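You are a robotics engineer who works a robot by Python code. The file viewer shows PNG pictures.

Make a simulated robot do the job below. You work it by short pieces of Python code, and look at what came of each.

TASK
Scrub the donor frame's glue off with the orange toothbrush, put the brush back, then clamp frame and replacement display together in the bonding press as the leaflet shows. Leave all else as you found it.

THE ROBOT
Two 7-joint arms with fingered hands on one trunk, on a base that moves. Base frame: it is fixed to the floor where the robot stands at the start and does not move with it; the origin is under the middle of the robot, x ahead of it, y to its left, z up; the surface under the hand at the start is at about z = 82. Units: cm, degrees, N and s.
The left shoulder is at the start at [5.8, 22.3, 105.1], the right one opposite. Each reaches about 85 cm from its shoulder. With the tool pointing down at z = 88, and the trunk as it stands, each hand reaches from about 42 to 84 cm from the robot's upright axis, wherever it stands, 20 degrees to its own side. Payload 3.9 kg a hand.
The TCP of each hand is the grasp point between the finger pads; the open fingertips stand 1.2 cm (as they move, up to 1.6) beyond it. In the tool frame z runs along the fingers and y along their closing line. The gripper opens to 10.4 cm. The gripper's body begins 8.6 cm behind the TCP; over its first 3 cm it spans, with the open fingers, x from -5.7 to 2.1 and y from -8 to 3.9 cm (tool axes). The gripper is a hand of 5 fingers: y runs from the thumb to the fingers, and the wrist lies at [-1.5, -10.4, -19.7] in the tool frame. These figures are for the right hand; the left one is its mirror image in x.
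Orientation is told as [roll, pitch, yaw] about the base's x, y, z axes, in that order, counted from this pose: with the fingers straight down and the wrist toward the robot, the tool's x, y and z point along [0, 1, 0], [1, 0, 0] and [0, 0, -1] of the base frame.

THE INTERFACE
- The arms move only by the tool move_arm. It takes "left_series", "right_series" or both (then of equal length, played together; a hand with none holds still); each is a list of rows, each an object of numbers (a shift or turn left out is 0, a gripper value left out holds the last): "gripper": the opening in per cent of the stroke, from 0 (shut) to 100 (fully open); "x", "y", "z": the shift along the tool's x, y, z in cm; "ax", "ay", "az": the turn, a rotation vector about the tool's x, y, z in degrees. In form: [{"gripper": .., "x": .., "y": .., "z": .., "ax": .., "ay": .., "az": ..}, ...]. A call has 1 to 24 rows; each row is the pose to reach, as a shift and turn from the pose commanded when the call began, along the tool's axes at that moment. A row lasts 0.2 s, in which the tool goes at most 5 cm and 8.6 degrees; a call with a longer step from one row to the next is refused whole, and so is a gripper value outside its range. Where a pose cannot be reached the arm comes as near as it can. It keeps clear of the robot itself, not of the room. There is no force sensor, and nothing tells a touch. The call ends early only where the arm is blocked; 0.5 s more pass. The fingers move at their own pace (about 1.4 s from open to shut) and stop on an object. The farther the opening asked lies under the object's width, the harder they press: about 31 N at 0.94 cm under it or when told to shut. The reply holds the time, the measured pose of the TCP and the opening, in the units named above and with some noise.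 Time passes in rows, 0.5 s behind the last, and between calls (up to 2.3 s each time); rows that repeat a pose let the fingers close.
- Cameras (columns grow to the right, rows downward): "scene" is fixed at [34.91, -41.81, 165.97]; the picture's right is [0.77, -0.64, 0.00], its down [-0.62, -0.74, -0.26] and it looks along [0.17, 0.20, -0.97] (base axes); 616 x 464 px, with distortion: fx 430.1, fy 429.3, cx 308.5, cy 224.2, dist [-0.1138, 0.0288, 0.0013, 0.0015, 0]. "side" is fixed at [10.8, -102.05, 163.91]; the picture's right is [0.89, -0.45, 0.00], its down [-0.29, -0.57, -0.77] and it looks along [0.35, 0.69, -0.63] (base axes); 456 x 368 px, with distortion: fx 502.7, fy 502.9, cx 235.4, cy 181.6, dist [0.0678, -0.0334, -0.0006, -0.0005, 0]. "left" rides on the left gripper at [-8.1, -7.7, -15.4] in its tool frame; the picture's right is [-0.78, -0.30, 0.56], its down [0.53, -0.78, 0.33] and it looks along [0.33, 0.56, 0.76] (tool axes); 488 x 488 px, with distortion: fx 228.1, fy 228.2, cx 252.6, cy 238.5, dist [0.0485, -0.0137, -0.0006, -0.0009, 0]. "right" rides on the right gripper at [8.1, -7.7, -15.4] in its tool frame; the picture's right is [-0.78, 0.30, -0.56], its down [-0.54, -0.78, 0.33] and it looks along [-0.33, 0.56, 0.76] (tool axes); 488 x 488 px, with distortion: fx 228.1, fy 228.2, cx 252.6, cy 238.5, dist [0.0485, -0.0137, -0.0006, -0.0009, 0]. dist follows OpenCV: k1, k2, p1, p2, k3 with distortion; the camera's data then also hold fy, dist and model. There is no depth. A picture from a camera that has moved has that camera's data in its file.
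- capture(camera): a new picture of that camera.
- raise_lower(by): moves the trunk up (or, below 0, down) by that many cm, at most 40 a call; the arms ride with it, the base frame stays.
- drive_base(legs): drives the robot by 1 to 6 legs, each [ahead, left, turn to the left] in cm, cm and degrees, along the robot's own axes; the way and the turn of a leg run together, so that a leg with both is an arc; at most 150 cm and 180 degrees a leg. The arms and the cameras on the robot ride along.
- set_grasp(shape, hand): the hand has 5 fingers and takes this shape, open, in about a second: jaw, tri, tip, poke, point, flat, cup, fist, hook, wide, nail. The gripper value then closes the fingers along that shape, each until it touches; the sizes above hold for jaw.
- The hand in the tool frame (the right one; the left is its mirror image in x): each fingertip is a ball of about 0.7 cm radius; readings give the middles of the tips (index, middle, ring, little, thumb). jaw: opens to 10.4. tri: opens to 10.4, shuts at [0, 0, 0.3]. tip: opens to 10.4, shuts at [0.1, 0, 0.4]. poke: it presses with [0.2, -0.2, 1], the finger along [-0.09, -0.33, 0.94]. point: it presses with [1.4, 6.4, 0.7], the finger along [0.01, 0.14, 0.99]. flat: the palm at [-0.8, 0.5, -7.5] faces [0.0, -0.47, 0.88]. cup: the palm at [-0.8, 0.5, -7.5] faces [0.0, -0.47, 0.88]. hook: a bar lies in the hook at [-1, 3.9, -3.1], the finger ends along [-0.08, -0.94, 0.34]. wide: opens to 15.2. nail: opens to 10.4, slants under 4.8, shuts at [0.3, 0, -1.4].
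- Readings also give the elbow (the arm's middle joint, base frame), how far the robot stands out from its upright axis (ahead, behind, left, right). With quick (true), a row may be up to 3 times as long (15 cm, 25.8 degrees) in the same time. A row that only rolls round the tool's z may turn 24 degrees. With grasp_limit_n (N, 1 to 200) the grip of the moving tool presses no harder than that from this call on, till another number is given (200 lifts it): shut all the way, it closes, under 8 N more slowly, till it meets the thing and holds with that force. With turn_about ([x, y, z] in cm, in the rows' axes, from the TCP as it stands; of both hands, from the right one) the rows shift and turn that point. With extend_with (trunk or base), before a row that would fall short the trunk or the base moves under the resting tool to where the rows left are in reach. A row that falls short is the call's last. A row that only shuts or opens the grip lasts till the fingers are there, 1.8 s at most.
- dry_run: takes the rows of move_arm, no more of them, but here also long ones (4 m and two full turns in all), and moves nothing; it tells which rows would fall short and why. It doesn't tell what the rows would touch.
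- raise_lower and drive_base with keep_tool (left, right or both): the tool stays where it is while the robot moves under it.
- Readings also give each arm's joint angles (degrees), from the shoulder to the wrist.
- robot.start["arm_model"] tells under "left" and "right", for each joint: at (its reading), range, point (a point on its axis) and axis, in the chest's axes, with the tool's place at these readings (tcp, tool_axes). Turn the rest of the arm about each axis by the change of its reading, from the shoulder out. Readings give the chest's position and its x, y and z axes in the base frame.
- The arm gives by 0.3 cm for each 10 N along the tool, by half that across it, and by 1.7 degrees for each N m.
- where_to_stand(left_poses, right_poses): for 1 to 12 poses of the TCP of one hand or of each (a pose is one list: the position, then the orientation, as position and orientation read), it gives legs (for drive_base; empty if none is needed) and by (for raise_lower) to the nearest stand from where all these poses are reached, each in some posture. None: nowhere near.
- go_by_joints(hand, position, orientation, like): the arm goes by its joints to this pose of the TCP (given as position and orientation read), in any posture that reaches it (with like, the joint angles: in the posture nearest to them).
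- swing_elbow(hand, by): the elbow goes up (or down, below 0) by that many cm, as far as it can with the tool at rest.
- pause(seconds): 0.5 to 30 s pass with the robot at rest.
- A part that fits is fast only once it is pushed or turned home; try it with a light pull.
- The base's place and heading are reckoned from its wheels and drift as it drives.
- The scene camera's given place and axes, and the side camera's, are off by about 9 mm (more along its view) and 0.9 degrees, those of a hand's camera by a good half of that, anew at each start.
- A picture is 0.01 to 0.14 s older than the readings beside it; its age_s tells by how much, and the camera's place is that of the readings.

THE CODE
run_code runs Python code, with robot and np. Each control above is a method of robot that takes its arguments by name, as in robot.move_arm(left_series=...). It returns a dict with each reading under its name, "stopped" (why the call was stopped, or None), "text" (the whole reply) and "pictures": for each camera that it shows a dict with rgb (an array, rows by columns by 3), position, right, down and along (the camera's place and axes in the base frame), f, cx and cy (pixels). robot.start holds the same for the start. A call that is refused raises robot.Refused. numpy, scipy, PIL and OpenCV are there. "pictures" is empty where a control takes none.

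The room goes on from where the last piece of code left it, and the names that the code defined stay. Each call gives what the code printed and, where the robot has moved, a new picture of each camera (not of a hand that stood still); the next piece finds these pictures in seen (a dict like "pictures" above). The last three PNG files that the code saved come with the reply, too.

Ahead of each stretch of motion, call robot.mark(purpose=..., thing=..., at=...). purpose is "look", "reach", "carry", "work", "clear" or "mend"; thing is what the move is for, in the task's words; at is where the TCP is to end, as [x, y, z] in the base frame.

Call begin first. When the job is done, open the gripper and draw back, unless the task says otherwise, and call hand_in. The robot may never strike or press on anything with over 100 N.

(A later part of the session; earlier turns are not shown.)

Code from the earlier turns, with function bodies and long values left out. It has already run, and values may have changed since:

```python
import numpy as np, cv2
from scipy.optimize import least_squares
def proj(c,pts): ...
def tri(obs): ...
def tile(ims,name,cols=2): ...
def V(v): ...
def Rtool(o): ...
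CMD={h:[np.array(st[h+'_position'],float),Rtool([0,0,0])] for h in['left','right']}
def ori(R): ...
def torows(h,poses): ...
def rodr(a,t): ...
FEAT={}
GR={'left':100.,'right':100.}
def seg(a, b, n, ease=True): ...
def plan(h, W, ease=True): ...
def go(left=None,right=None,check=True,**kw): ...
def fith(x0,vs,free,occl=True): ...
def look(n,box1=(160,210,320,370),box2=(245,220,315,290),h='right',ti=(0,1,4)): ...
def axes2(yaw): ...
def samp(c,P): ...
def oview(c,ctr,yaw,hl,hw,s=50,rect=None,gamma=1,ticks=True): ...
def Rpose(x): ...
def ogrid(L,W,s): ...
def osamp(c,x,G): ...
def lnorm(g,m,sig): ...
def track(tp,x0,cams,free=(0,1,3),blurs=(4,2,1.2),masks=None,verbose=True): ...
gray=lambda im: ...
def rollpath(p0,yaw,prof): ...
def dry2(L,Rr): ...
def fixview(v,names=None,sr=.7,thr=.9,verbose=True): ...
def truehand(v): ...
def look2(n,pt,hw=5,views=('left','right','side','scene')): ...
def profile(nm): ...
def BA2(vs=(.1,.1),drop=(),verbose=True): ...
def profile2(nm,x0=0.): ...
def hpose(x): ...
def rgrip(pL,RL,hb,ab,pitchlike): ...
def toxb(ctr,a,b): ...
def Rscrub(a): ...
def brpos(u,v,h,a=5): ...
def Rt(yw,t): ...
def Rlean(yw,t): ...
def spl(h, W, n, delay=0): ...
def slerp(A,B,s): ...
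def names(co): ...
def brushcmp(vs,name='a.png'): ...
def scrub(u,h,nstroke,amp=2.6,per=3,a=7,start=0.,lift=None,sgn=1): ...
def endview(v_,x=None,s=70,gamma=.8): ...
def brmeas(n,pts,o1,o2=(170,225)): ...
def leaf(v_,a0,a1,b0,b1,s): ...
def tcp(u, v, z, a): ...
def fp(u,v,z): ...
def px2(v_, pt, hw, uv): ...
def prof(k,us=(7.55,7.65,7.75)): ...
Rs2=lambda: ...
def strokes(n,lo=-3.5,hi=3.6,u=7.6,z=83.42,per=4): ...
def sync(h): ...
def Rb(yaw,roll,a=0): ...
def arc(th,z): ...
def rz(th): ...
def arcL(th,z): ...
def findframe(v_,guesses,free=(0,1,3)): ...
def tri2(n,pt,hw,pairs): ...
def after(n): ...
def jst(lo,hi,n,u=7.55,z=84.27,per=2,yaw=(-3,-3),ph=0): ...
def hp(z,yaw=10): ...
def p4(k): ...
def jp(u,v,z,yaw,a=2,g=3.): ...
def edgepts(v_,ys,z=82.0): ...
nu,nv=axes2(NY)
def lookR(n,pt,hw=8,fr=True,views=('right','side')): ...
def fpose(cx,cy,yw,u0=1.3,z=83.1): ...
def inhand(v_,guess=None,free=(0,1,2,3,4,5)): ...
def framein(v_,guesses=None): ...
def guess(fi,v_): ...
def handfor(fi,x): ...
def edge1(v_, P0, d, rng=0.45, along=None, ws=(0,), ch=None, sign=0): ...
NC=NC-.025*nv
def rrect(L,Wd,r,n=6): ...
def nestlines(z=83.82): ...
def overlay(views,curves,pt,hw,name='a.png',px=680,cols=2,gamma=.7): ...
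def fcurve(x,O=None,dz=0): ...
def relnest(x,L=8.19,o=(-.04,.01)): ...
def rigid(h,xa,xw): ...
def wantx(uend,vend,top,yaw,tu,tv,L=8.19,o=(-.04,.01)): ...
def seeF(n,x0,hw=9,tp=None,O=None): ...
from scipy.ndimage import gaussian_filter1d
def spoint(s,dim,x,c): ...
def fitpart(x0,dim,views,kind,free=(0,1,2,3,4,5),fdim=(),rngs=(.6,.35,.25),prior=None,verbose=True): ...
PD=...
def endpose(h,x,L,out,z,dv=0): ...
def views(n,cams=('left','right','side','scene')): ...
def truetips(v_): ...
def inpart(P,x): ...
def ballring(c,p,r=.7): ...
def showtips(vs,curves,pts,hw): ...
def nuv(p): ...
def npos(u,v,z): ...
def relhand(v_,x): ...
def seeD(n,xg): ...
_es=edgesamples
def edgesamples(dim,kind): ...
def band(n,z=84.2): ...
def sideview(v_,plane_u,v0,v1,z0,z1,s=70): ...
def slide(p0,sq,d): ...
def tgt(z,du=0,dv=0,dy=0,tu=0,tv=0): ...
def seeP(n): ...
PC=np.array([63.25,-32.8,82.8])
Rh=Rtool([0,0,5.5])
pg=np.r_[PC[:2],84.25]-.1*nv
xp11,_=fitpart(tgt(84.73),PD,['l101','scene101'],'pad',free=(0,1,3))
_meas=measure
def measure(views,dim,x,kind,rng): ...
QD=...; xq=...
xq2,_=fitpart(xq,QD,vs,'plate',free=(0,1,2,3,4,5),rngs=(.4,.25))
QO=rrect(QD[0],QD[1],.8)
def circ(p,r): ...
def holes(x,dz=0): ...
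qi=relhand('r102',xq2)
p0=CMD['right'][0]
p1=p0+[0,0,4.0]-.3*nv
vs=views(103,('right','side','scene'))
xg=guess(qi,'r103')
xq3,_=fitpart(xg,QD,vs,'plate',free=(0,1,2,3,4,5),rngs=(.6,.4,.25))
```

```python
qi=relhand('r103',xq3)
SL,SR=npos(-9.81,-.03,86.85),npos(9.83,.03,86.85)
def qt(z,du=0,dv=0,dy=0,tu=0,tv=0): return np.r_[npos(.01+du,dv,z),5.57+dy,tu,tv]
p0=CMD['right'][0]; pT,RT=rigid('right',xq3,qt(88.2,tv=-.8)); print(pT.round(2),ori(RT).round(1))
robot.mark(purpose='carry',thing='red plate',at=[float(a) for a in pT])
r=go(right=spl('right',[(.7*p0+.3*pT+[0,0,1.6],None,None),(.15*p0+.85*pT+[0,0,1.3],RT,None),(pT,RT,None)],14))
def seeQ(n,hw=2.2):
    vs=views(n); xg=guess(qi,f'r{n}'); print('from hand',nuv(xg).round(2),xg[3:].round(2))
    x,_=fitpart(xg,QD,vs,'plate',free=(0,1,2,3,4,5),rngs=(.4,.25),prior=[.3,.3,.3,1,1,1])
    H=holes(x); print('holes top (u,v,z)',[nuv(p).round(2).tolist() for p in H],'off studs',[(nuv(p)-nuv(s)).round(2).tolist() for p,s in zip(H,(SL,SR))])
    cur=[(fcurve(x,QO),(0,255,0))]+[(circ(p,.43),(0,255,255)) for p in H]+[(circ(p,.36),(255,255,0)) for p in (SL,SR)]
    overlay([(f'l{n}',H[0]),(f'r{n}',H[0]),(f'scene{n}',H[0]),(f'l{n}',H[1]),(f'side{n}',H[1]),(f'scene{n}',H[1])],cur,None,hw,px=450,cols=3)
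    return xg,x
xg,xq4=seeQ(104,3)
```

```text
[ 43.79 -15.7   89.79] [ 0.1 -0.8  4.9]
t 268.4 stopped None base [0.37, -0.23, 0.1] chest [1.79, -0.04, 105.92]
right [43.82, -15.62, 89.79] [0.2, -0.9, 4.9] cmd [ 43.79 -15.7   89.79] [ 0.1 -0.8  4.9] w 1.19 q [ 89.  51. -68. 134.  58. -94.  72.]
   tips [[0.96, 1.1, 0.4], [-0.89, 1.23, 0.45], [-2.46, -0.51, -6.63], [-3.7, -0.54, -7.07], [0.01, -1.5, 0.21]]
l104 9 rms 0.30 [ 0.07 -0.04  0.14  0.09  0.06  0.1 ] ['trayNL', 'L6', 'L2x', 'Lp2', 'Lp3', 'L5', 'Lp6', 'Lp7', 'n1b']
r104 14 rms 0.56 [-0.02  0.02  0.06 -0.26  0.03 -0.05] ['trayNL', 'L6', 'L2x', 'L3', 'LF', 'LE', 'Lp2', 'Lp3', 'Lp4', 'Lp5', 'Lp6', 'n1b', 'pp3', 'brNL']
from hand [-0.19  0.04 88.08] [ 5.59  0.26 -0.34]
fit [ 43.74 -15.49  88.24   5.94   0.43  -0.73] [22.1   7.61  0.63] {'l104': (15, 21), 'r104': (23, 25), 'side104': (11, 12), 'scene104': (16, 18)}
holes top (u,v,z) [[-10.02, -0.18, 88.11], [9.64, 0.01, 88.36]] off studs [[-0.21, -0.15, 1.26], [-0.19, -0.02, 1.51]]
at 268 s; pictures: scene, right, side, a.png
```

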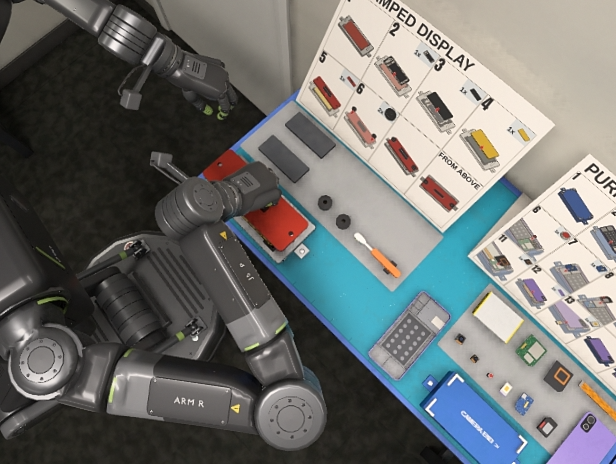

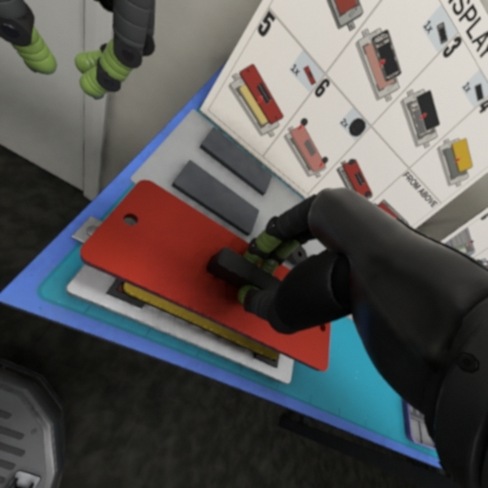

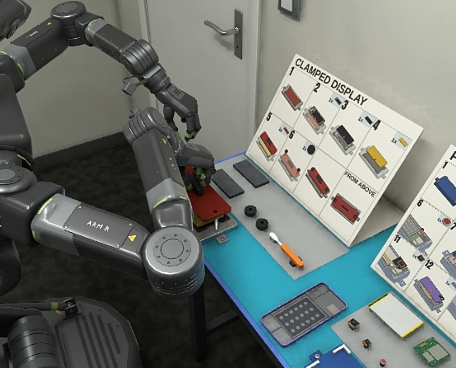

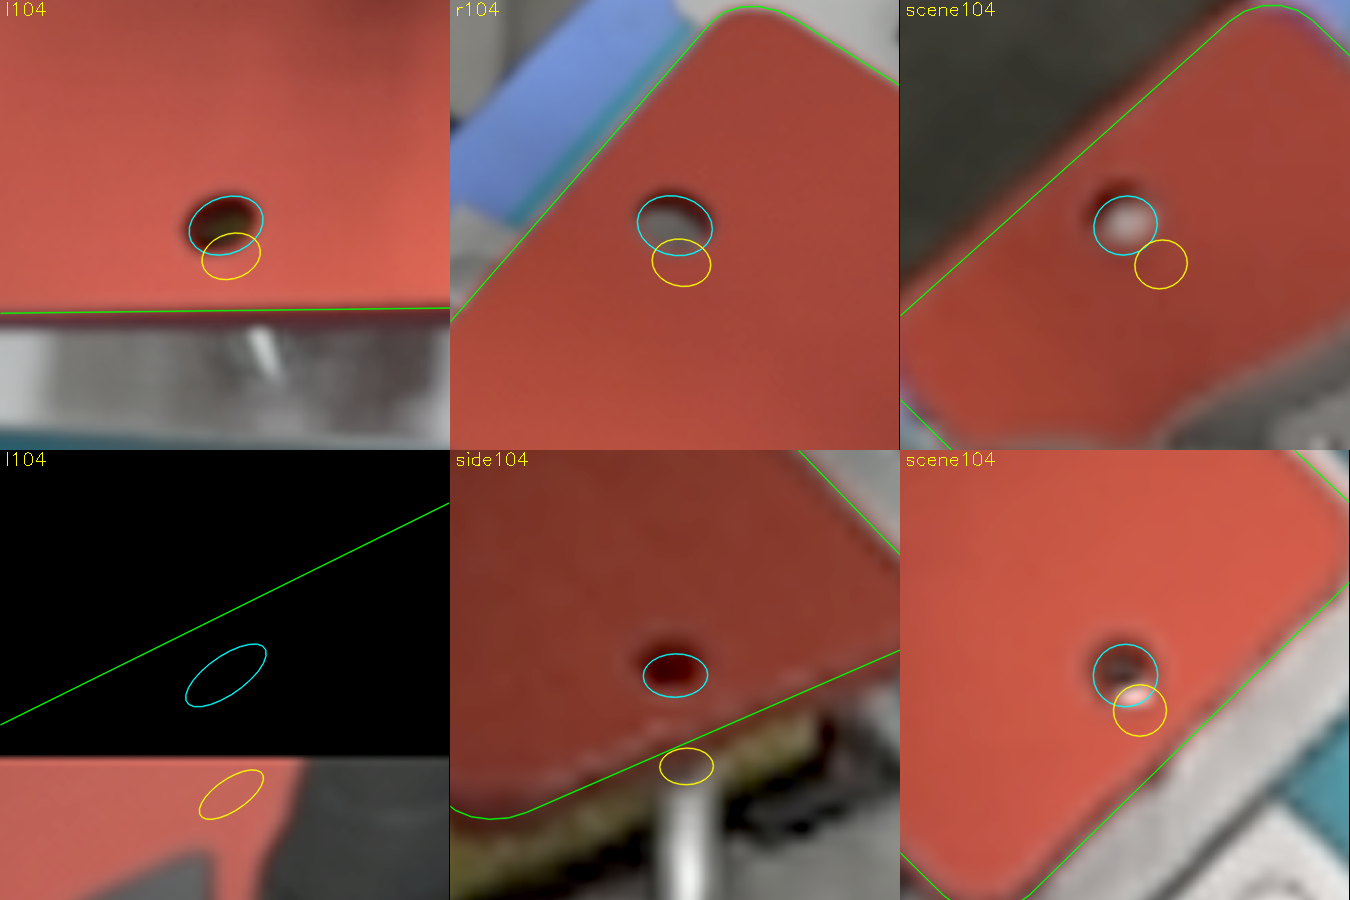

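```python
def holepx(v_,p,r=.43,n=36):
    # centre of the hole's upper rim, by fitting a circle to the edge of the plate colour in the plane of p
    c=V(v_); q=np.array(p,float); th=np.linspace(0,2*np.pi,n,endpoint=False); D=np.cos(th)[:,None]*nu+np.sin(th)[:,None]*nv; t=np.arange(.1,.95,.01)
    for it in range(3):
        im,ok=samp(c,q+D[:,None,:]*t[None,:,None])
        if not ok.all(): return None
        ref=np.median(im[:,-12:].reshape(-1,3),0); d=np.linalg.norm(im-ref,axis=-1); E=[]
        for k in range(n):
            top=d[k][t<.5].max(); i=np.where(d[k]>top*.5)[0]; E.append(t[i[i<75].max()] if len(i) and top>20 else np.nan)
        E=np.array(E); m=~np.isnan(E); P2=np.c_[np.cos(th),np.sin(th)][m]*E[m,None]
        o=least_squares(lambda z:np.linalg.norm(P2-z[:2],axis=1)-z[2],[0,0,r],loss='soft_l1',f_scale=.03).x; q=q+o[0]*nu+o[1]*nv
    return proj(c,q),q,o[2]
def holefit(n,H):
    out=[]
    for p,vl in ((H[0],('l','r','scene')),(H[1],('side','scene'))):
        ob=[]; 
        for a in vl:
            o=holepx(f'{a}{n}',p)
            if o is None: continue
            ob.append((V(f'{a}{n}'),o[0])); print(' ',a,nuv(o[1]).round(2),'r %.2f'%o[2],end='')
        q,e=tri(ob); print(' ->',nuv(q).round(2)); out.append(q)
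    return out
Hh=holefit(104,holes(xq4))
# stud tops as each fixed view saw them
def studpx(v_,p):
    s=100; im=oview(V(v_),p,5.4,.8,.8,s,ticks=False).astype(float).mean(-1); m=im>(im.max()*.9); yy,xx=np.nonzero(m); return nuv(p+(xx.mean()/s-.8)*nu+(.8-yy.mean()/s)*nv).round(2)
for v in ('l101','l100','l95','r96','l89'): print(v,studpx(v,SL))
for v in ('scene101','scene100','r95'): print(v,studpx(v,SR))
tile([oview(V(v),npos(-12,0,82.6),5.4,3,3,60,gamma=.8) for v in ('l101','l104','r100','r104')],'a.png',4)
```

```text
l [-9.98 -0.11 88.11] r 0.42  r [-10.06  -0.13  88.11] r 0.45  scene [-10.22  -0.1   88.11] r 0.42 -> [-10.08  -0.16  88.29]
  side [ 9.4   0.07 88.36] r 0.43  scene [ 9.55  0.02 88.36] r 0.43 -> [ 9.58 -0.02 88.54]
l101 [-9.81 -0.04 86.85]
l100 [-9.78 -0.03 86.85]
l95 [-9.9  -0.11 86.85]
r96 [-9.83 -0.15 86.85]
l89 [-9.79 -0.01 86.85]
scene101 [ 9.83  0.02 86.85]
scene100 [ 9.83  0.02 86.85]
r95 [ 9.88  0.05 86.85]
at 268 s; pictures: a.png
```

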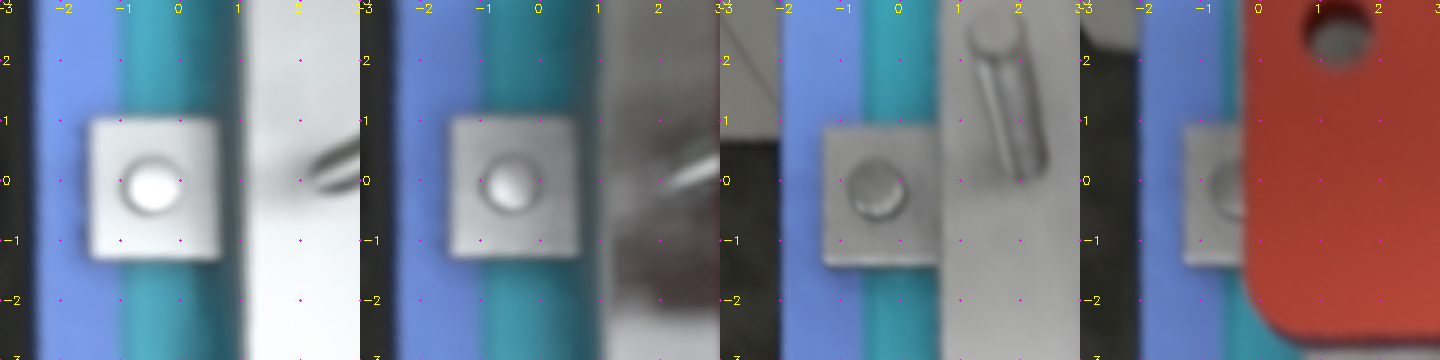

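```python
SL,SR=npos(-9.83,-.07,86.85),npos(9.84,.03,86.85)
p0=CMD['right'][0]; p1=p0+.24*nu+.07*nv+[0,0,-.6]
robot.mark(purpose='carry',thing='red plate',at=[float(a) for a in p1])
r=go(right=plan('right',[(p1,None,None,4)]))
def seeH(n,H0):
    vs=views(n); H=holefit(n,H0); H=holefit(n,H)
    print('off studs',[(nuv(p)-nuv(s)).round(2).tolist() for p,s in zip(H,(SL,SR))])
    cur=[(circ(p,.43),(0,255,255)) for p in H]+[(circ(p,.36),(255,255,0)) for p in (SL,SR)]
    overlay([(f'l{n}',H[0]),(f'r{n}',H[0]),(f'scene{n}',H[0]),(f'r{n}',H[1]),(f'side{n}',H[1]),(f'scene{n}',H[1])],cur,None,2.2,px=450,cols=3)
    return H
Hh=seeH(105,[p+p1-p0 for p in Hh])
```

```text
t 269.4 stopped None base [0.37, -0.23, 0.1] chest [1.79, -0.06, 105.92]
right [43.98, -15.82, 89.23] [0.2, -0.7, 4.9] cmd [ 43.88 -15.93  89.19] [ 0.1 -0.8  4.9] w 1.19 q [ 88.  52. -69. 134.  57. -93.  71.]
   tips [[0.9, 0.95, 0.42], [-0.89, 1.23, 0.45], [-2.43, -0.35, -6.53], [-3.7, -0.54, -7.07], [0.01, -1.5, 0.21]]
l105 9 rms 0.30 [ 0.06 -0.03  0.12  0.09  0.07  0.09] ['trayNL', 'L6', 'L2x', 'Lp2', 'Lp3', 'L5', 'Lp6', 'Lp7', 'n1b']
r105 14 rms 0.26 [ 0.05  0.17 -0.13 -0.16  0.    0.01] ['trayNL', 'L6', 'L2x', 'LF', 'LE', 'Lp2', 'Lp3', 'Lp5', 'Lp6', 'n1b', 'pp3', 'brNL', 'L3', 'Lp4']
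  l [-9.72 -0.32 87.69] r 0.42  r [-9.73 -0.37 87.69] r 0.44  scene [-9.79 -0.34 87.69] r 0.45 -> [-9.75 -0.35 87.73]
  side [10.01  0.18 87.94] r 0.37  scene [ 9.91  0.18 87.94] r 0.44 -> [ 9.9   0.22 87.83]
  l [-9.74 -0.33 87.73] r 0.42  r [-9.73 -0.38 87.73] r 0.44  scene [-9.77 -0.34 87.73] r 0.45 -> [-9.75 -0.35 87.73]
  side [ 9.91  0.24 87.83] r 0.37  scene [ 9.89  0.2  87.83] r 0.44 -> [ 9.9   0.22 87.83]
off studs [[0.08, -0.28, 0.88], [0.06, 0.19, 0.98]]
at 269 s; pictures: scene, right, side, a.png
```

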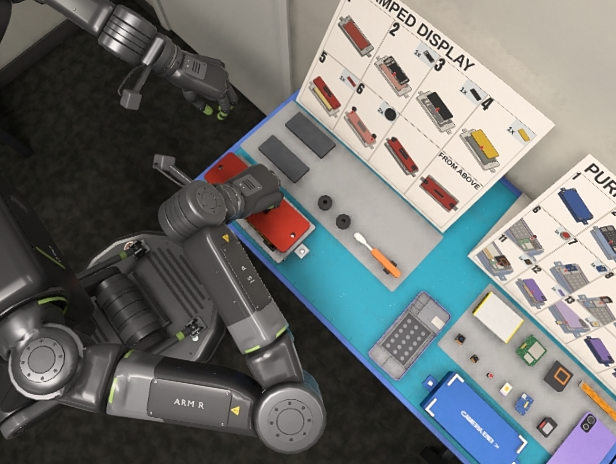

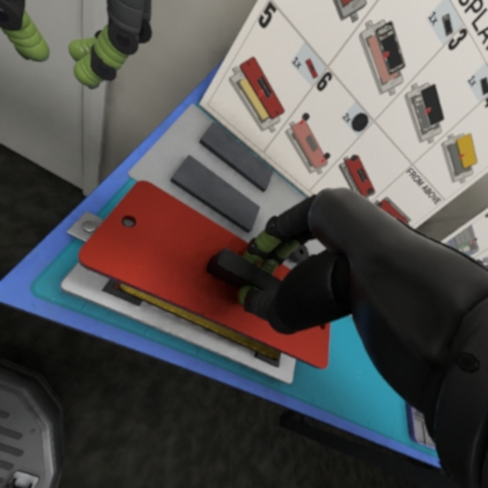

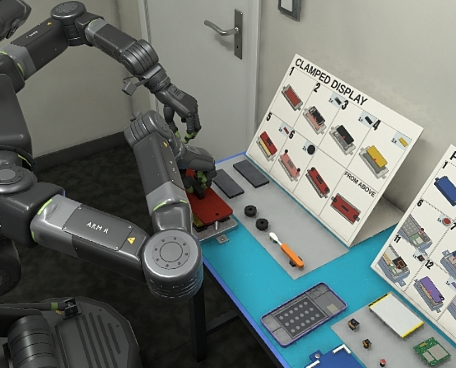

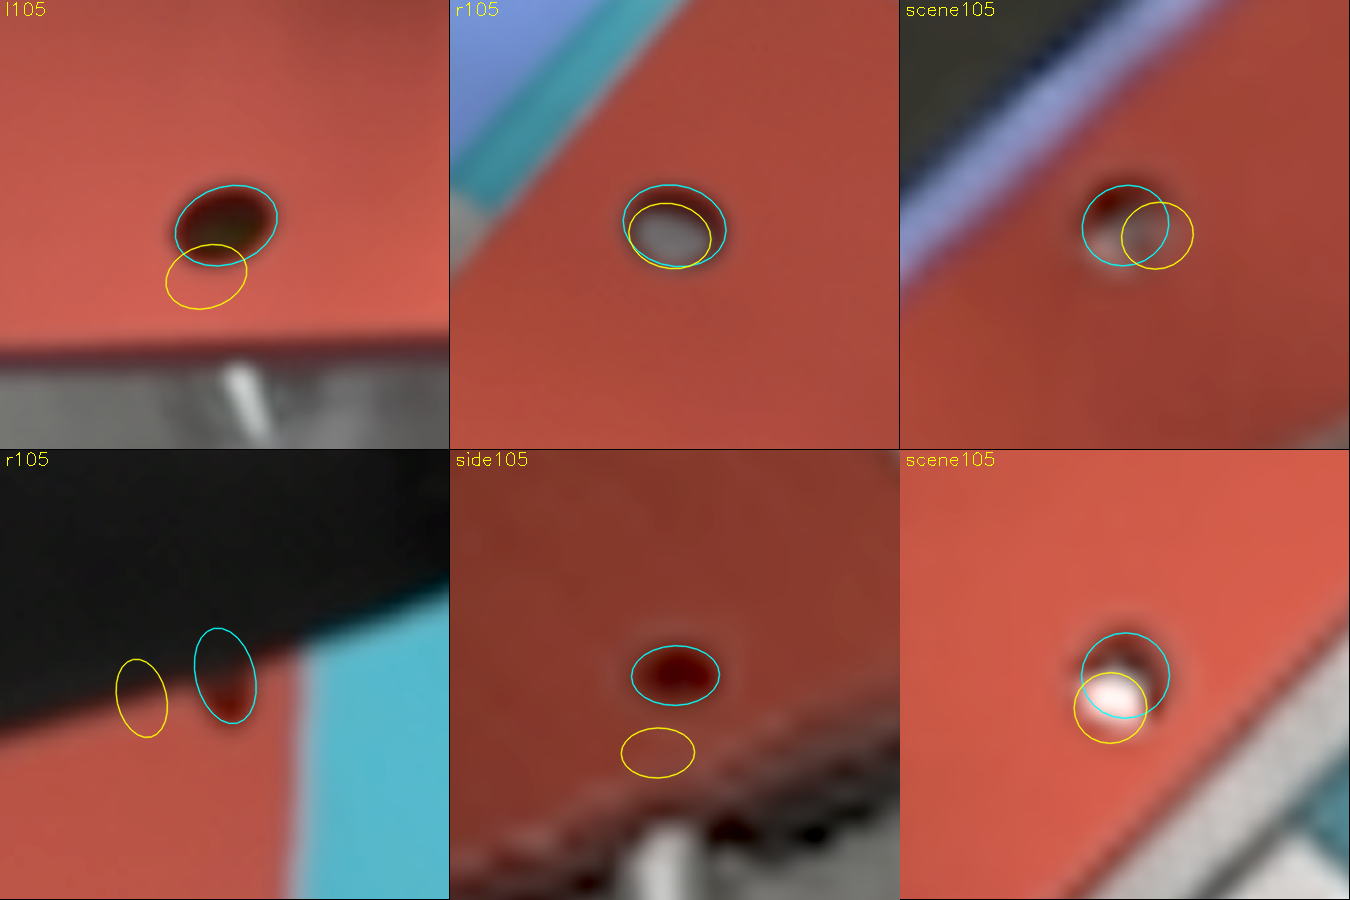

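```python
def corrQ(H,dz,gain=1,gy=1):
    eL,eR=nuv(H[0])-nuv(SL),nuv(H[1])-nuv(SR); e=(eL+eR)/2; dy=-np.degrees((eR[1]-eL[1])/19.66)*gy
    c=(H[0]+H[1])/2; Rz=rz(dy); p0,R0_=CMD['right']
    return c+Rz@(p0-c)-gain*(e[0]*nu+e[1]*nv)+[0,0,dz],Rz@R0_
p1,R1_=corrQ(Hh,-.1,.8)
robot.mark(purpose='carry',thing='red plate',at=[float(a) for a in p1])
r=go(right=plan('right',[(p1,R1_,None,3)]))
Hh=seeH(106,[SL+[0,0,.78],SR+[0,0,.88]])
```

```text
t 270.5 stopped None base [0.37, -0.23, 0.1] chest [1.79, -0.05, 105.92]
right [43.84, -15.78, 89.22] [-0.1, -0.8, 3.5] cmd [ 43.91 -15.88  89.09] [ 0.1 -0.8  3.6] w 1.19 q [ 88.  51. -69. 135.  56. -94.  73.]
   tips [[0.9, 0.95, 0.42], [-0.89, 1.23, 0.45], [-2.43, -0.35, -6.53], [-3.7, -0.54, -7.07], [0.01, -1.5, 0.21]]
l106 9 rms 0.28 [ 0.06 -0.03  0.13  0.09  0.06  0.09] ['trayNL', 'L6', 'L2x', 'Lp2', 'Lp3', 'L5', 'Lp6', 'Lp7', 'n1b']
r106 13 rms 0.41 [-0.01  0.12 -0.03 -0.22  0.05 -0.02] ['trayNL', 'L6', 'L2x', 'LF', 'LE', 'Lp2', 'Lp3', 'Lp4', 'Lp5', 'Lp6', 'n1b', 'pp3', 'brNL']
  l [-9.81 -0.12 87.63] r 0.41  r [-9.86 -0.18 87.63] r 0.44  scene [-9.94 -0.12 87.63] r 0.44 -> [-9.87 -0.17 87.72]
  side [ 9.69  0.02 87.73] r 0.40  scene [ 9.74  0.   87.73] r 0.46 -> [ 9.76 -0.01 87.8 ]
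  l [-9.86 -0.14 87.72] r 0.41  r [-9.85 -0.22 87.72] r 0.44  scene [-9.9  -0.14 87.72] r 0.44 -> [-9.87 -0.16 87.72]
  side [ 9.75 -0.01 87.8 ] r 0.40  scene [ 9.76 -0.01 87.8 ] r 0.46 -> [ 9.76 -0.01 87.8 ]
off studs [[-0.04, -0.09, 0.87], [-0.08, -0.04, 0.95]]
at 271 s; pictures: scene, side, a.png
```

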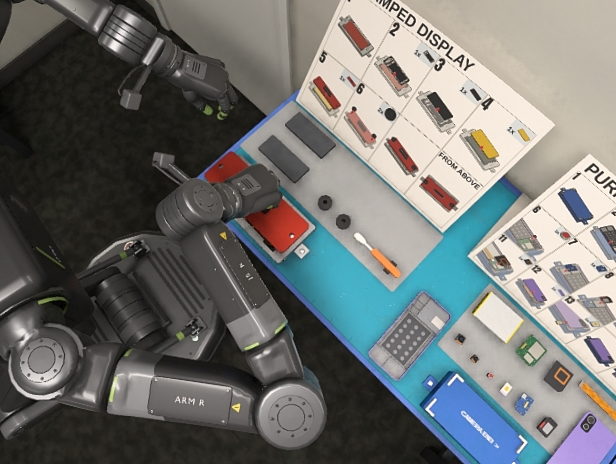

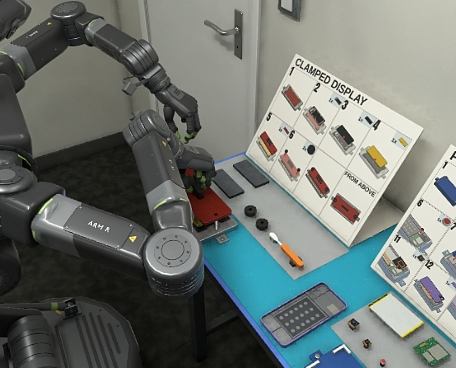

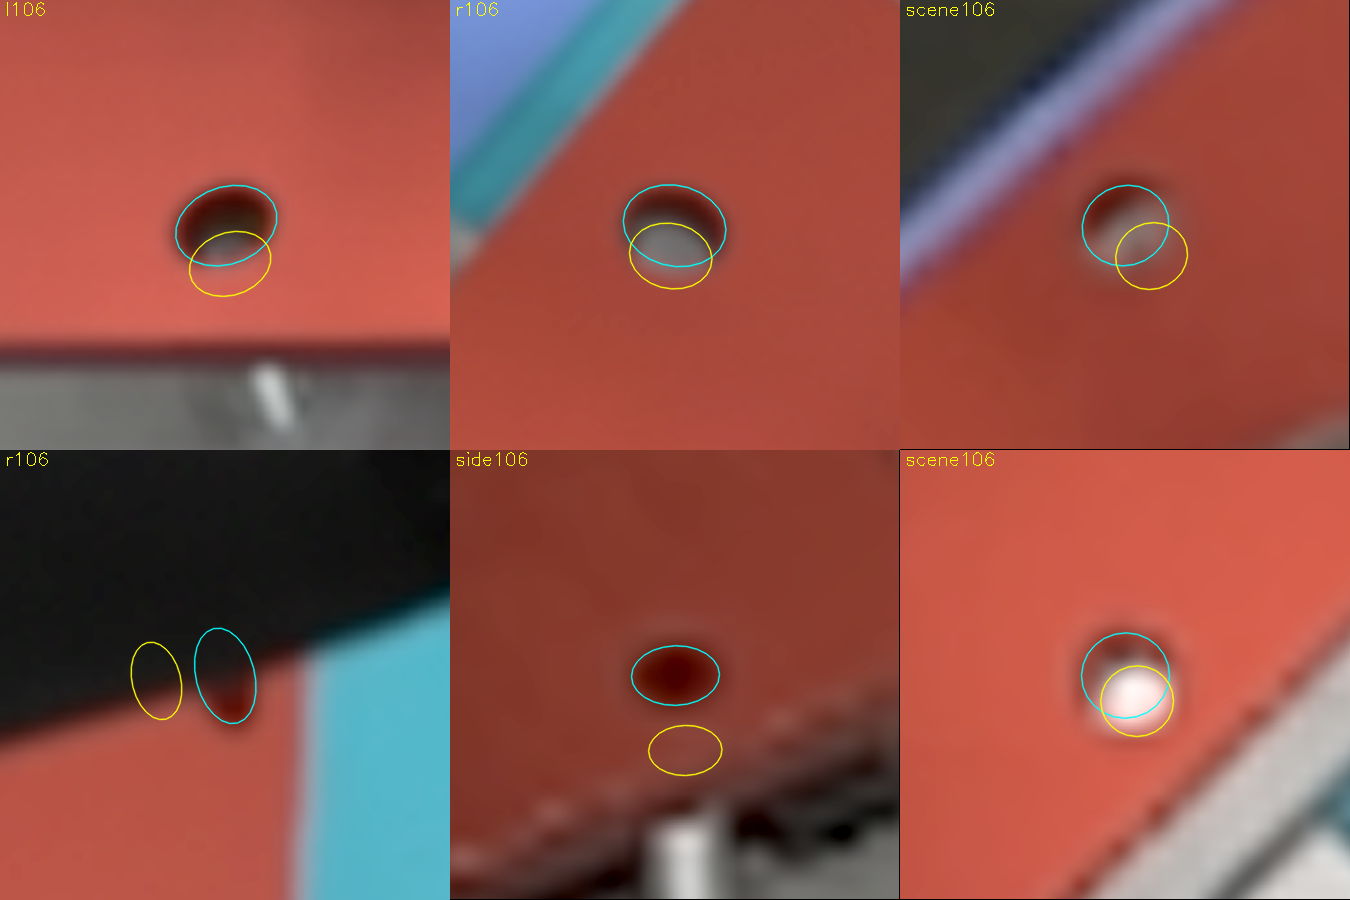

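```python
p1=CMD['right'][0]+.02*nv+[0,0,-.55]
robot.mark(purpose='carry',thing='red plate',at=[float(a) for a in p1])
r=go(right=plan('right',[(p1,None,None,5)],ease=False))
Hh=seeH(107,[SL+[0,0,.45],SR+[0,0,.5]])
```

```text
t 271.9 stopped None base [0.37, -0.23, 0.1] chest [1.79, -0.06, 105.92]
right [44.03, -15.69, 88.57] [-0.1, -0.8, 3.5] cmd [ 43.93 -15.88  88.54] [ 0.1 -0.8  3.6] w 1.08 q [ 88.  51. -70. 135.  55. -94.  73.]
   tips [[0.9, 0.95, 0.42], [-0.88, 1.14, 0.44], [-2.43, -0.35, -6.53], [-3.7, -0.54, -7.07], [0.1, -1.54, 0.37]]
l107 9 rms 0.29 [ 0.06 -0.04  0.12  0.09  0.07  0.09] ['trayNL', 'L6', 'L2x', 'Lp2', 'Lp3', 'L5', 'Lp6', 'Lp7', 'n1b']
r107 12 rms 0.46 [-0.01  0.19 -0.01 -0.18  0.09  0.06] ['trayNL', 'L6', 'L2x', 'LF', 'LE', 'Lp1', 'Lp2', 'Lp3', 'Lp5', 'Lp6', 'pp3', 'brNL']
  l [-10.07  -0.11  87.3 ] r 0.30  r [-9.91 -0.23 87.3 ] r 0.43  scene [-9.85 -0.07 87.3 ] r 0.45 -> [-9.95 -0.06 87.04]
  side [ 9.96 -0.08 87.35] r 0.49  scene [ 9.91 -0.03 87.35] r 0.29 -> [ 9.9  -0.03 87.28]
  l [-9.93 -0.05 87.04] r 0.31  r [-9.94 -0.11 87.04] r 0.43  scene [-9.97 -0.03 87.04] r 0.45 -> [-9.95 -0.06 87.04]
  side [ 9.89 -0.04 87.28] r 0.50  scene [ 9.9  -0.02 87.28] r 0.29 -> [ 9.9  -0.03 87.28]
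off studs [[-0.12, 0.01, 0.19], [0.06, -0.06, 0.43]]
at 272 s; pictures: scene, right, side, a.png
```

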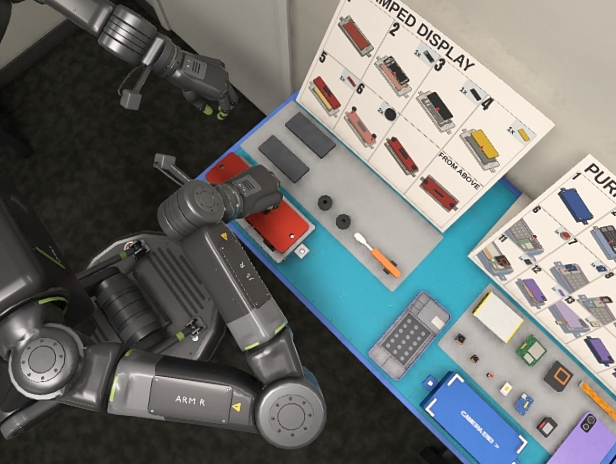

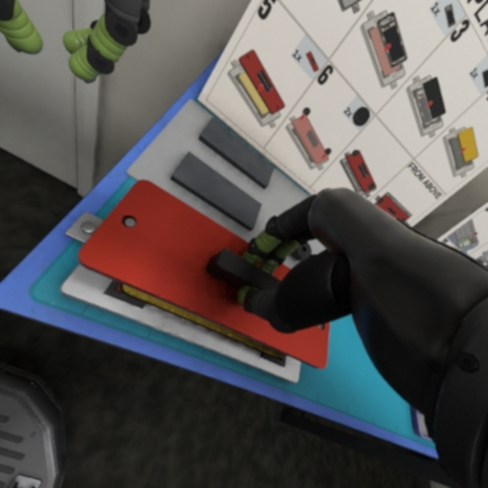

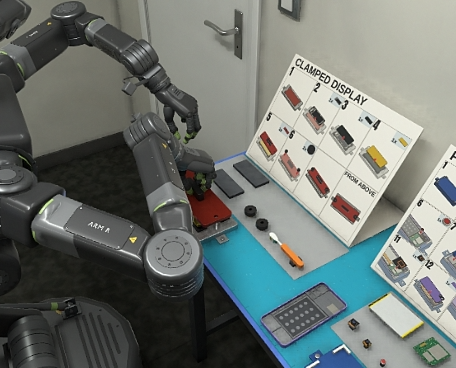

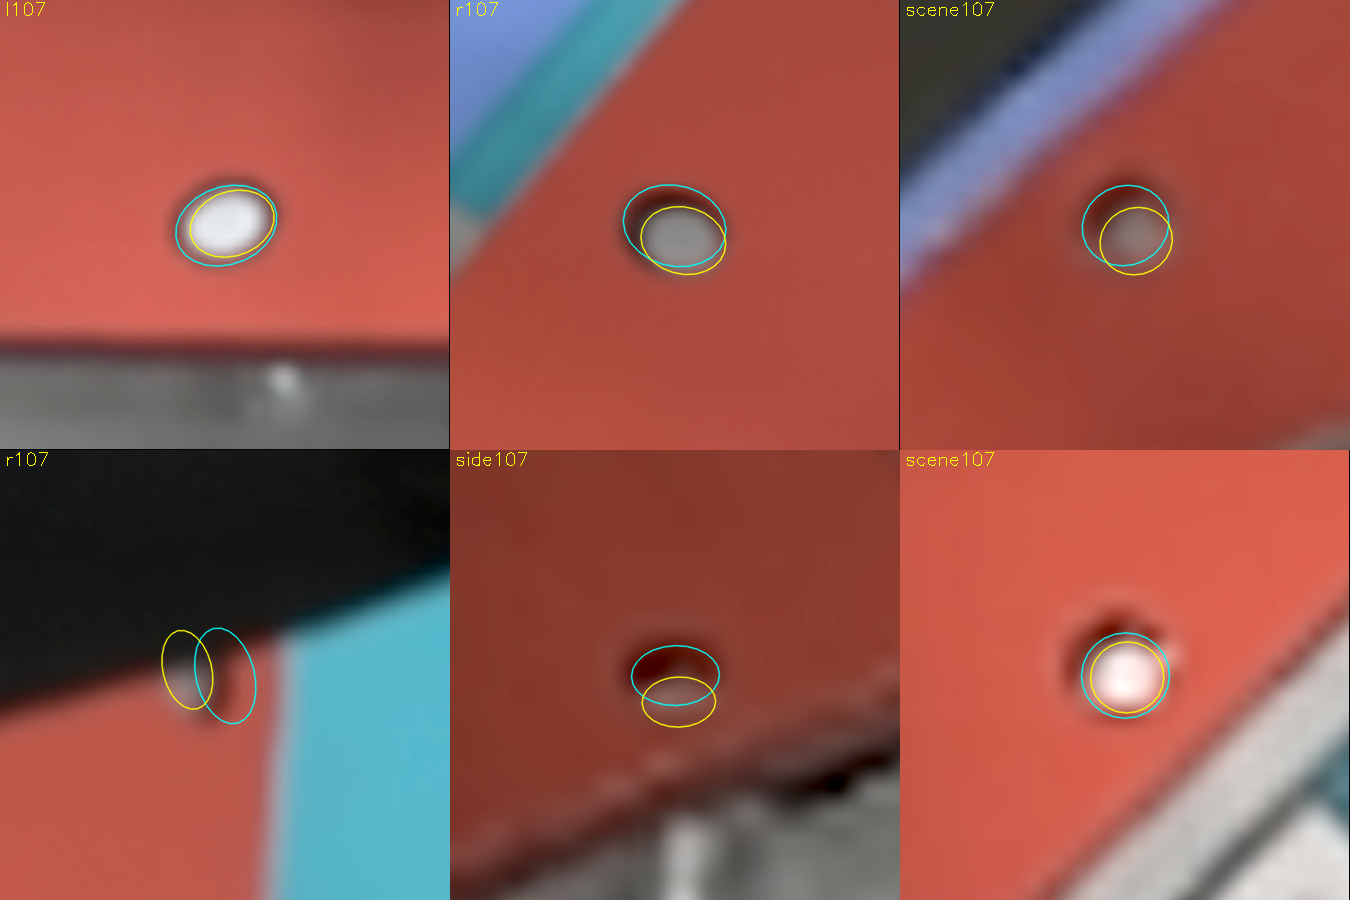

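```python
p1=CMD['right'][0]+[0,0,-2.05]
robot.mark(purpose='carry',thing='red plate',at=[float(a) for a in p1])
r=go(right=plan('right',[(p1,Rtool([0,-.5,3.6]),None,9)]))
vs=views(108)
xg=guess(qi,'r108'); print('from hand',nuv(xg).round(2),xg[3:].round(2))
xq5,_=fitpart(qt(85.4),QD,vs,'plate',free=(0,1,2,3,4,5),rngs=(.4,.25),prior=[.3,.3,.3,1,1,1]); print(nuv(xq5).round(2))
cur=[(fcurve(xq5,QO),(0,255,0))]+[(circ(p,.36),(255,255,0)) for p in (SL,SR)]
overlay([('l108',SL+4*nu),('r108',NC+[0,0,2]),('side108',SR-2*nu),('scene108',SR-2*nu)],cur,None,9)
```

```text
t 274.1 stopped None base [0.37, -0.24, 0.1] chest [1.77, -0.04, 105.89]
right [43.97, -15.75, 86.91] [0.2, -0.6, 3.4] cmd [ 43.93 -15.88  86.49] [ 0.  -0.5  3.6] w 1.2 q [ 86.  52. -72. 135.  53. -91.  74.]
   tips [[0.95, 1.09, 0.43], [-0.91, 1.2, 0.36], [-2.43, -0.35, -6.53], [-3.7, -0.54, -7.07], [0.1, -1.51, 0.11]]
l108 9 rms 0.26 [ 0.05 -0.03  0.14  0.06  0.05  0.03] ['trayNL', 'L6', 'L2x', 'Lp2', 'Lp3', 'L5', 'Lp6', 'Lp7', 'n1b']
r108 9 rms 0.17 [-0.01  0.   -0.06  0.   -0.01 -0.04] ['trayNL', 'L6', 'L2x', 'LF', 'LE', 'Lp1', 'Lp2', 'Lp3', 'Lp5']
from hand [-0.03  0.04 85.29] [ 3.94 -0.23 -0.45]
fit [ 43.8  -15.6   85.46   5.49  -0.08  -0.19] [22.1   7.61  0.63] {'l108': (17, 21), 'r108': (19, 20), 'side108': (13, 14), 'scene108': (20, 25)}
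[-0.08 -0.04 85.46]
at 274 s; pictures: scene, right, side, a.png
```

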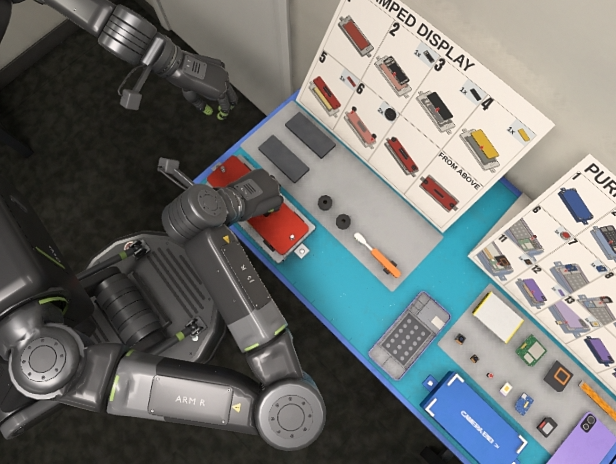

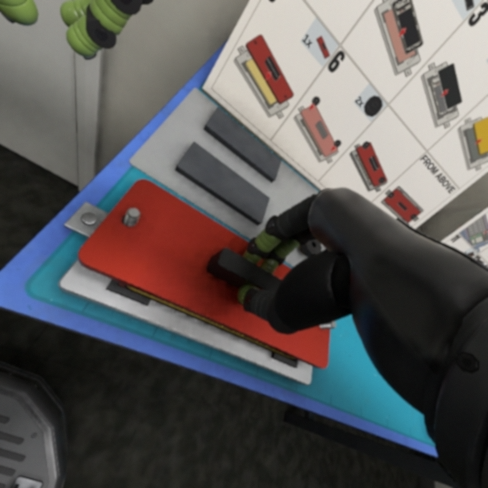

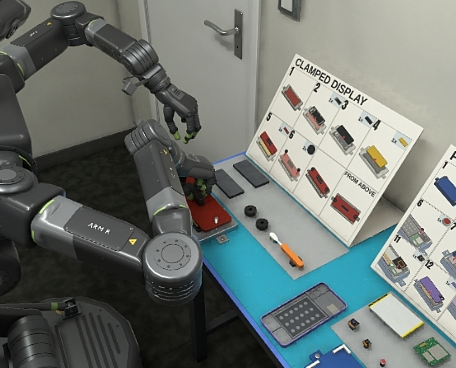

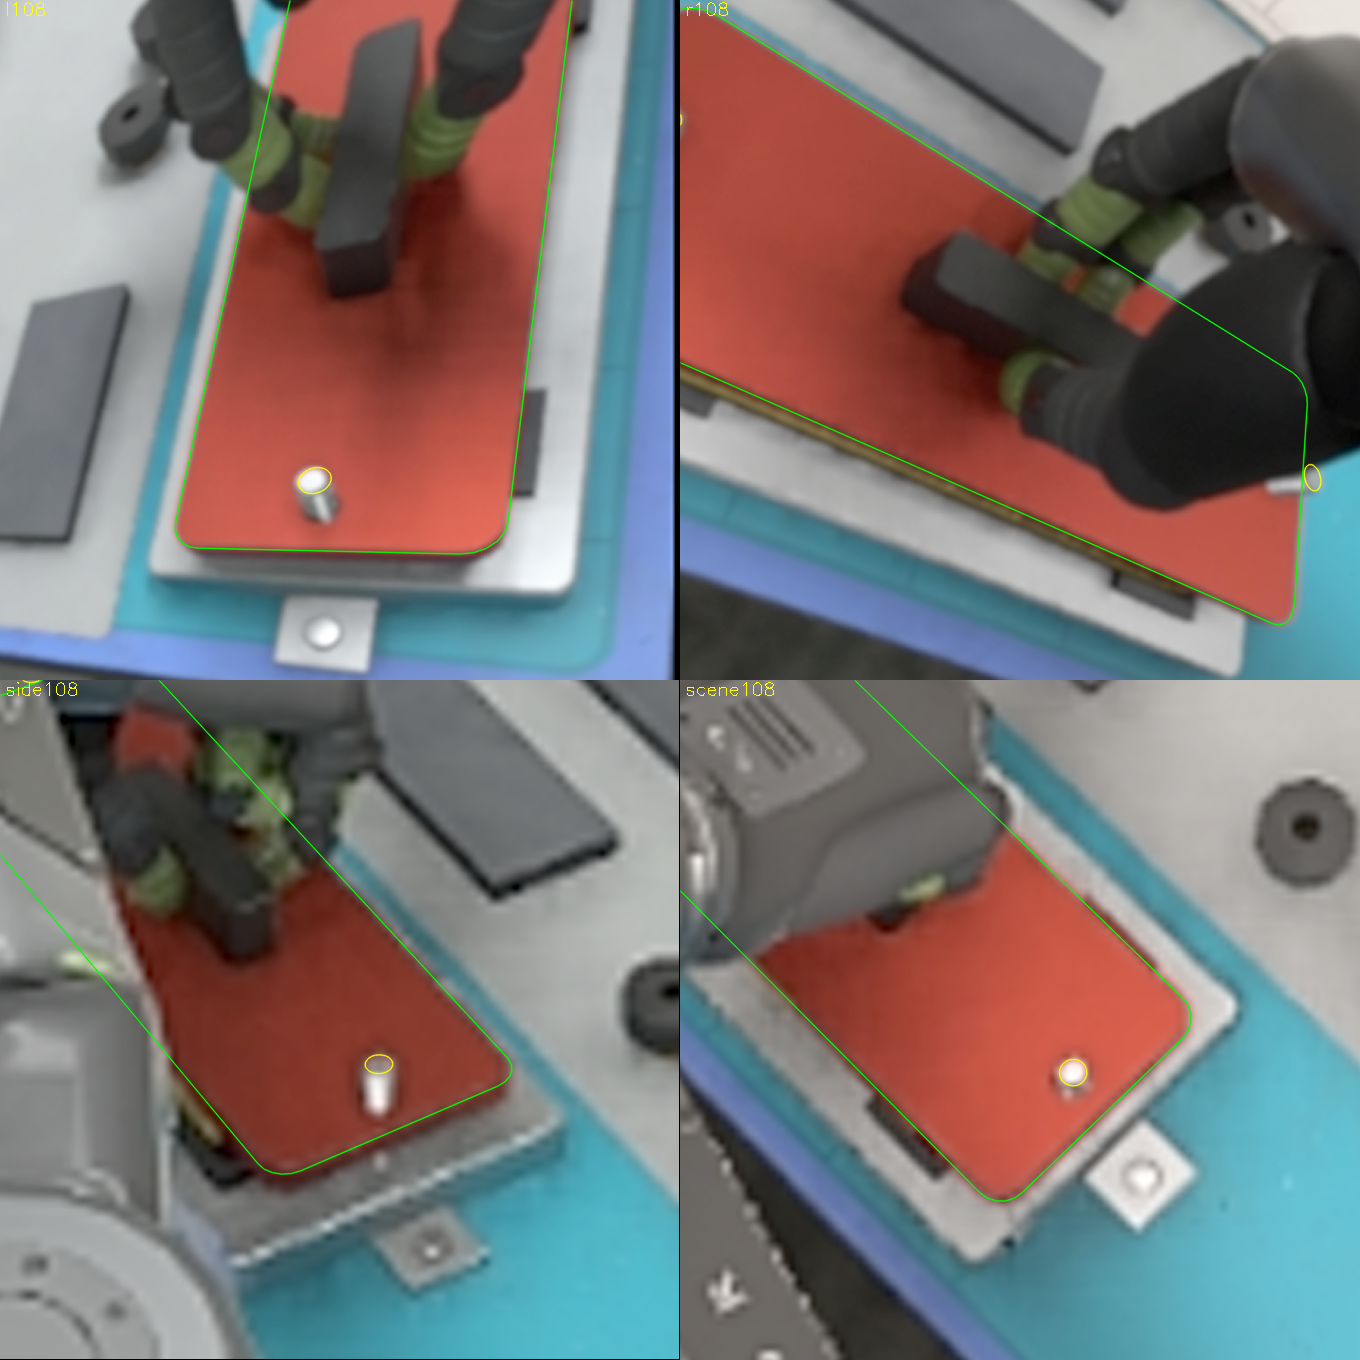

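```python
N1,N2=np.array([54.67,-23.52,83.87]),np.array([54.95,-28.78,83.87])
ims=[]
for N in (N1,N2):
    for v in ('r101','r92','r93','r94','r63','r66'):
        im=oview(V(v),N,0,2.2,2.2,52,gamma=.55); cv2.circle(im,(114,114),78,(255,0,0),1); cv2.putText(im,v,(5,222),0,.5,(255,0,0),1); ims.append(im)
tile(ims,'a.png',6)
def yawrange(h,p,y0):
    out=[]
    for sg in (1,-1):
        S=seg((CMD[h][0],CMD[h][1],GR[h]),(p+[0,0,3],Rtool([0,0,y0]),GR[h]),3,False)+[(p,Rtool([0,0,y0+sg*10*k]),GR[h]) for k in range(21)]
        t=robot.dry_run(**{h+'_series':torows(h,S)})['text']; out.append(t[:330])
    return out
for h,p,y0 in (('right',SR+[0,0,.6],20),('right',SL+[0,0,.6],20),('left',SL+[0,0,.6],-40),('right',N2,20),('right',N1,20),('left',N1,-40)):
    print(h,p.round(0),y0); [print('   ',t.replace('\n',' | ')) for t in yawrange(h,p,y0)]
```

```text
right [ 45. -25.  87.] 20
    right hand would fall short: row 21, 22, 23, 24 (row 21: joint 3, 7 at its end (1 is at the shoulder); short by 0.1 cm and 42.0 degrees; another posture of the arm reaches the last pose; with extend_with the robot looks for a place from which the rows are in reach) | right fingertips at the last pose, as now bent (base frame): [[4
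    right hand would fall short: row 20, 21, 22, 23, 24 (row 20: joint 3, 7 at its end (1 is at the shoulder); short by 0.2 cm and 11.0 degrees; another posture of the arm reaches the last pose; with extend_with the robot looks for a place from which the rows are in reach) | right fingertips at the last pose, as now bent (base frame):
right [43. -6. 87.] 20
    right hand would fall short: row 21, 22, 23, 24 (row 21: the arm would meet the other arm; short by 0.0 cm and 92.0 degrees; another posture of the arm reaches the last pose; with extend_with the robot looks for a place from which the rows are in reach) | right fingertips at the last pose, as now bent (base frame): [[42.6, -7.3, 8
    right hand would fall short: row 15, 16, 17, 18, 19, 20, 21, 22, 23, 24 (row 15: the arm would meet the other arm; short by 0.1 cm and 12.0 degrees; another posture of the arm reaches the last pose; with extend_with the robot looks for a place from which the rows are in reach) | right fingertips at the last pose, as now bent (base
left [43. -6. 87.] -40
    left hand would fall short: row 12, 13, 14, 15, 16, 17, 18, 19, 20, 21, 22 (row 12: the arm would meet the other arm; short by 0.0 cm and 8.0 degrees; another posture of the arm reaches the last pose; with extend_with the robot looks for a place from which the rows are in reach) | left fingertips at the last pose, as now bent (bas
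    left hand would fall short: row 23, 24 (row 23: the arm would meet the other arm; short by 0.0 cm and 98.0 degrees; another posture of the arm reaches the last pose; with extend_with the robot looks for a place from which the rows are in reach) | left fingertips at the last pose, as now bent (base frame): [[43.0, -4.3, 87.1], [41.
right [ 55. -29.  84.] 20
    right hand would fall short: row 21, 22 (row 21: joint 3, 7 at its end (1 is at the shoulder); short by 0.1 cm and 15.0 degrees; another posture of the arm reaches the last pose; with extend_with the robot looks for a place from which the rows are in reach) | right fingertips at the last pose, as now bent (base frame): [[54.7, -30
    right hand would fall short: row 22, 23, 24 (row 22: joint 3, 7 at its end (1 is at the shoulder); short by 0.1 cm and 4.0 degrees; another posture of the arm reaches the last pose; with extend_with the robot looks for a place from which the rows are in reach) | right fingertips at the last pose, as now bent (base frame): [[53.9, 
right [ 55. -24.  84.] 20
    right hand would fall short: row 21, 22, 23 (row 21: joint 3, 7 at its end (1 is at the shoulder); short by 0.1 cm and 21.0 degrees; another posture of the arm reaches the last pose; with extend_with the robot looks for a place from which the rows are in reach) | right fingertips at the last pose, as now bent (base frame): [[54.4,
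    right hand would fall short: row 22, 23, 24 (row 22: joint 3, 7 at its end (1 is at the shoulder); short by 0.2 cm and 10.0 degrees; another posture of the arm reaches the last pose; with extend_with the robot looks for a place from which the rows are in reach) | right fingertips at the last pose, as now bent (base frame): [[53.6,
left [ 55. -24.  84.] -40
    left hand would fall short: row 8, 9, 10, 11, 12, 13, 14, 15, 16, 17, 18, 19, 20, 21, 22, 23, 24 (row 8: the arm would meet the other arm; short by 0.1 cm and 10.0 degrees; no clear posture reaches the last pose from here; it does with the base 14.1 cm ahead and -14.1 to the left; with extend_with the robot looks for a place fro
    left hand would fall short: row 11, 12, 13, 14, 15, 16, 17, 18, 19, 20, 21, 22, 23, 24 (row 11: joint 2 at its end (1 is at the shoulder); short by 0.3 cm and 12.0 degrees; no clear posture reaches the last pose from here; it does with the base 0.0 cm ahead and -30.0 to the left and the trunk moved by -15.0; with extend_with the
at 274 s; pictures: scene, side, a.png
```

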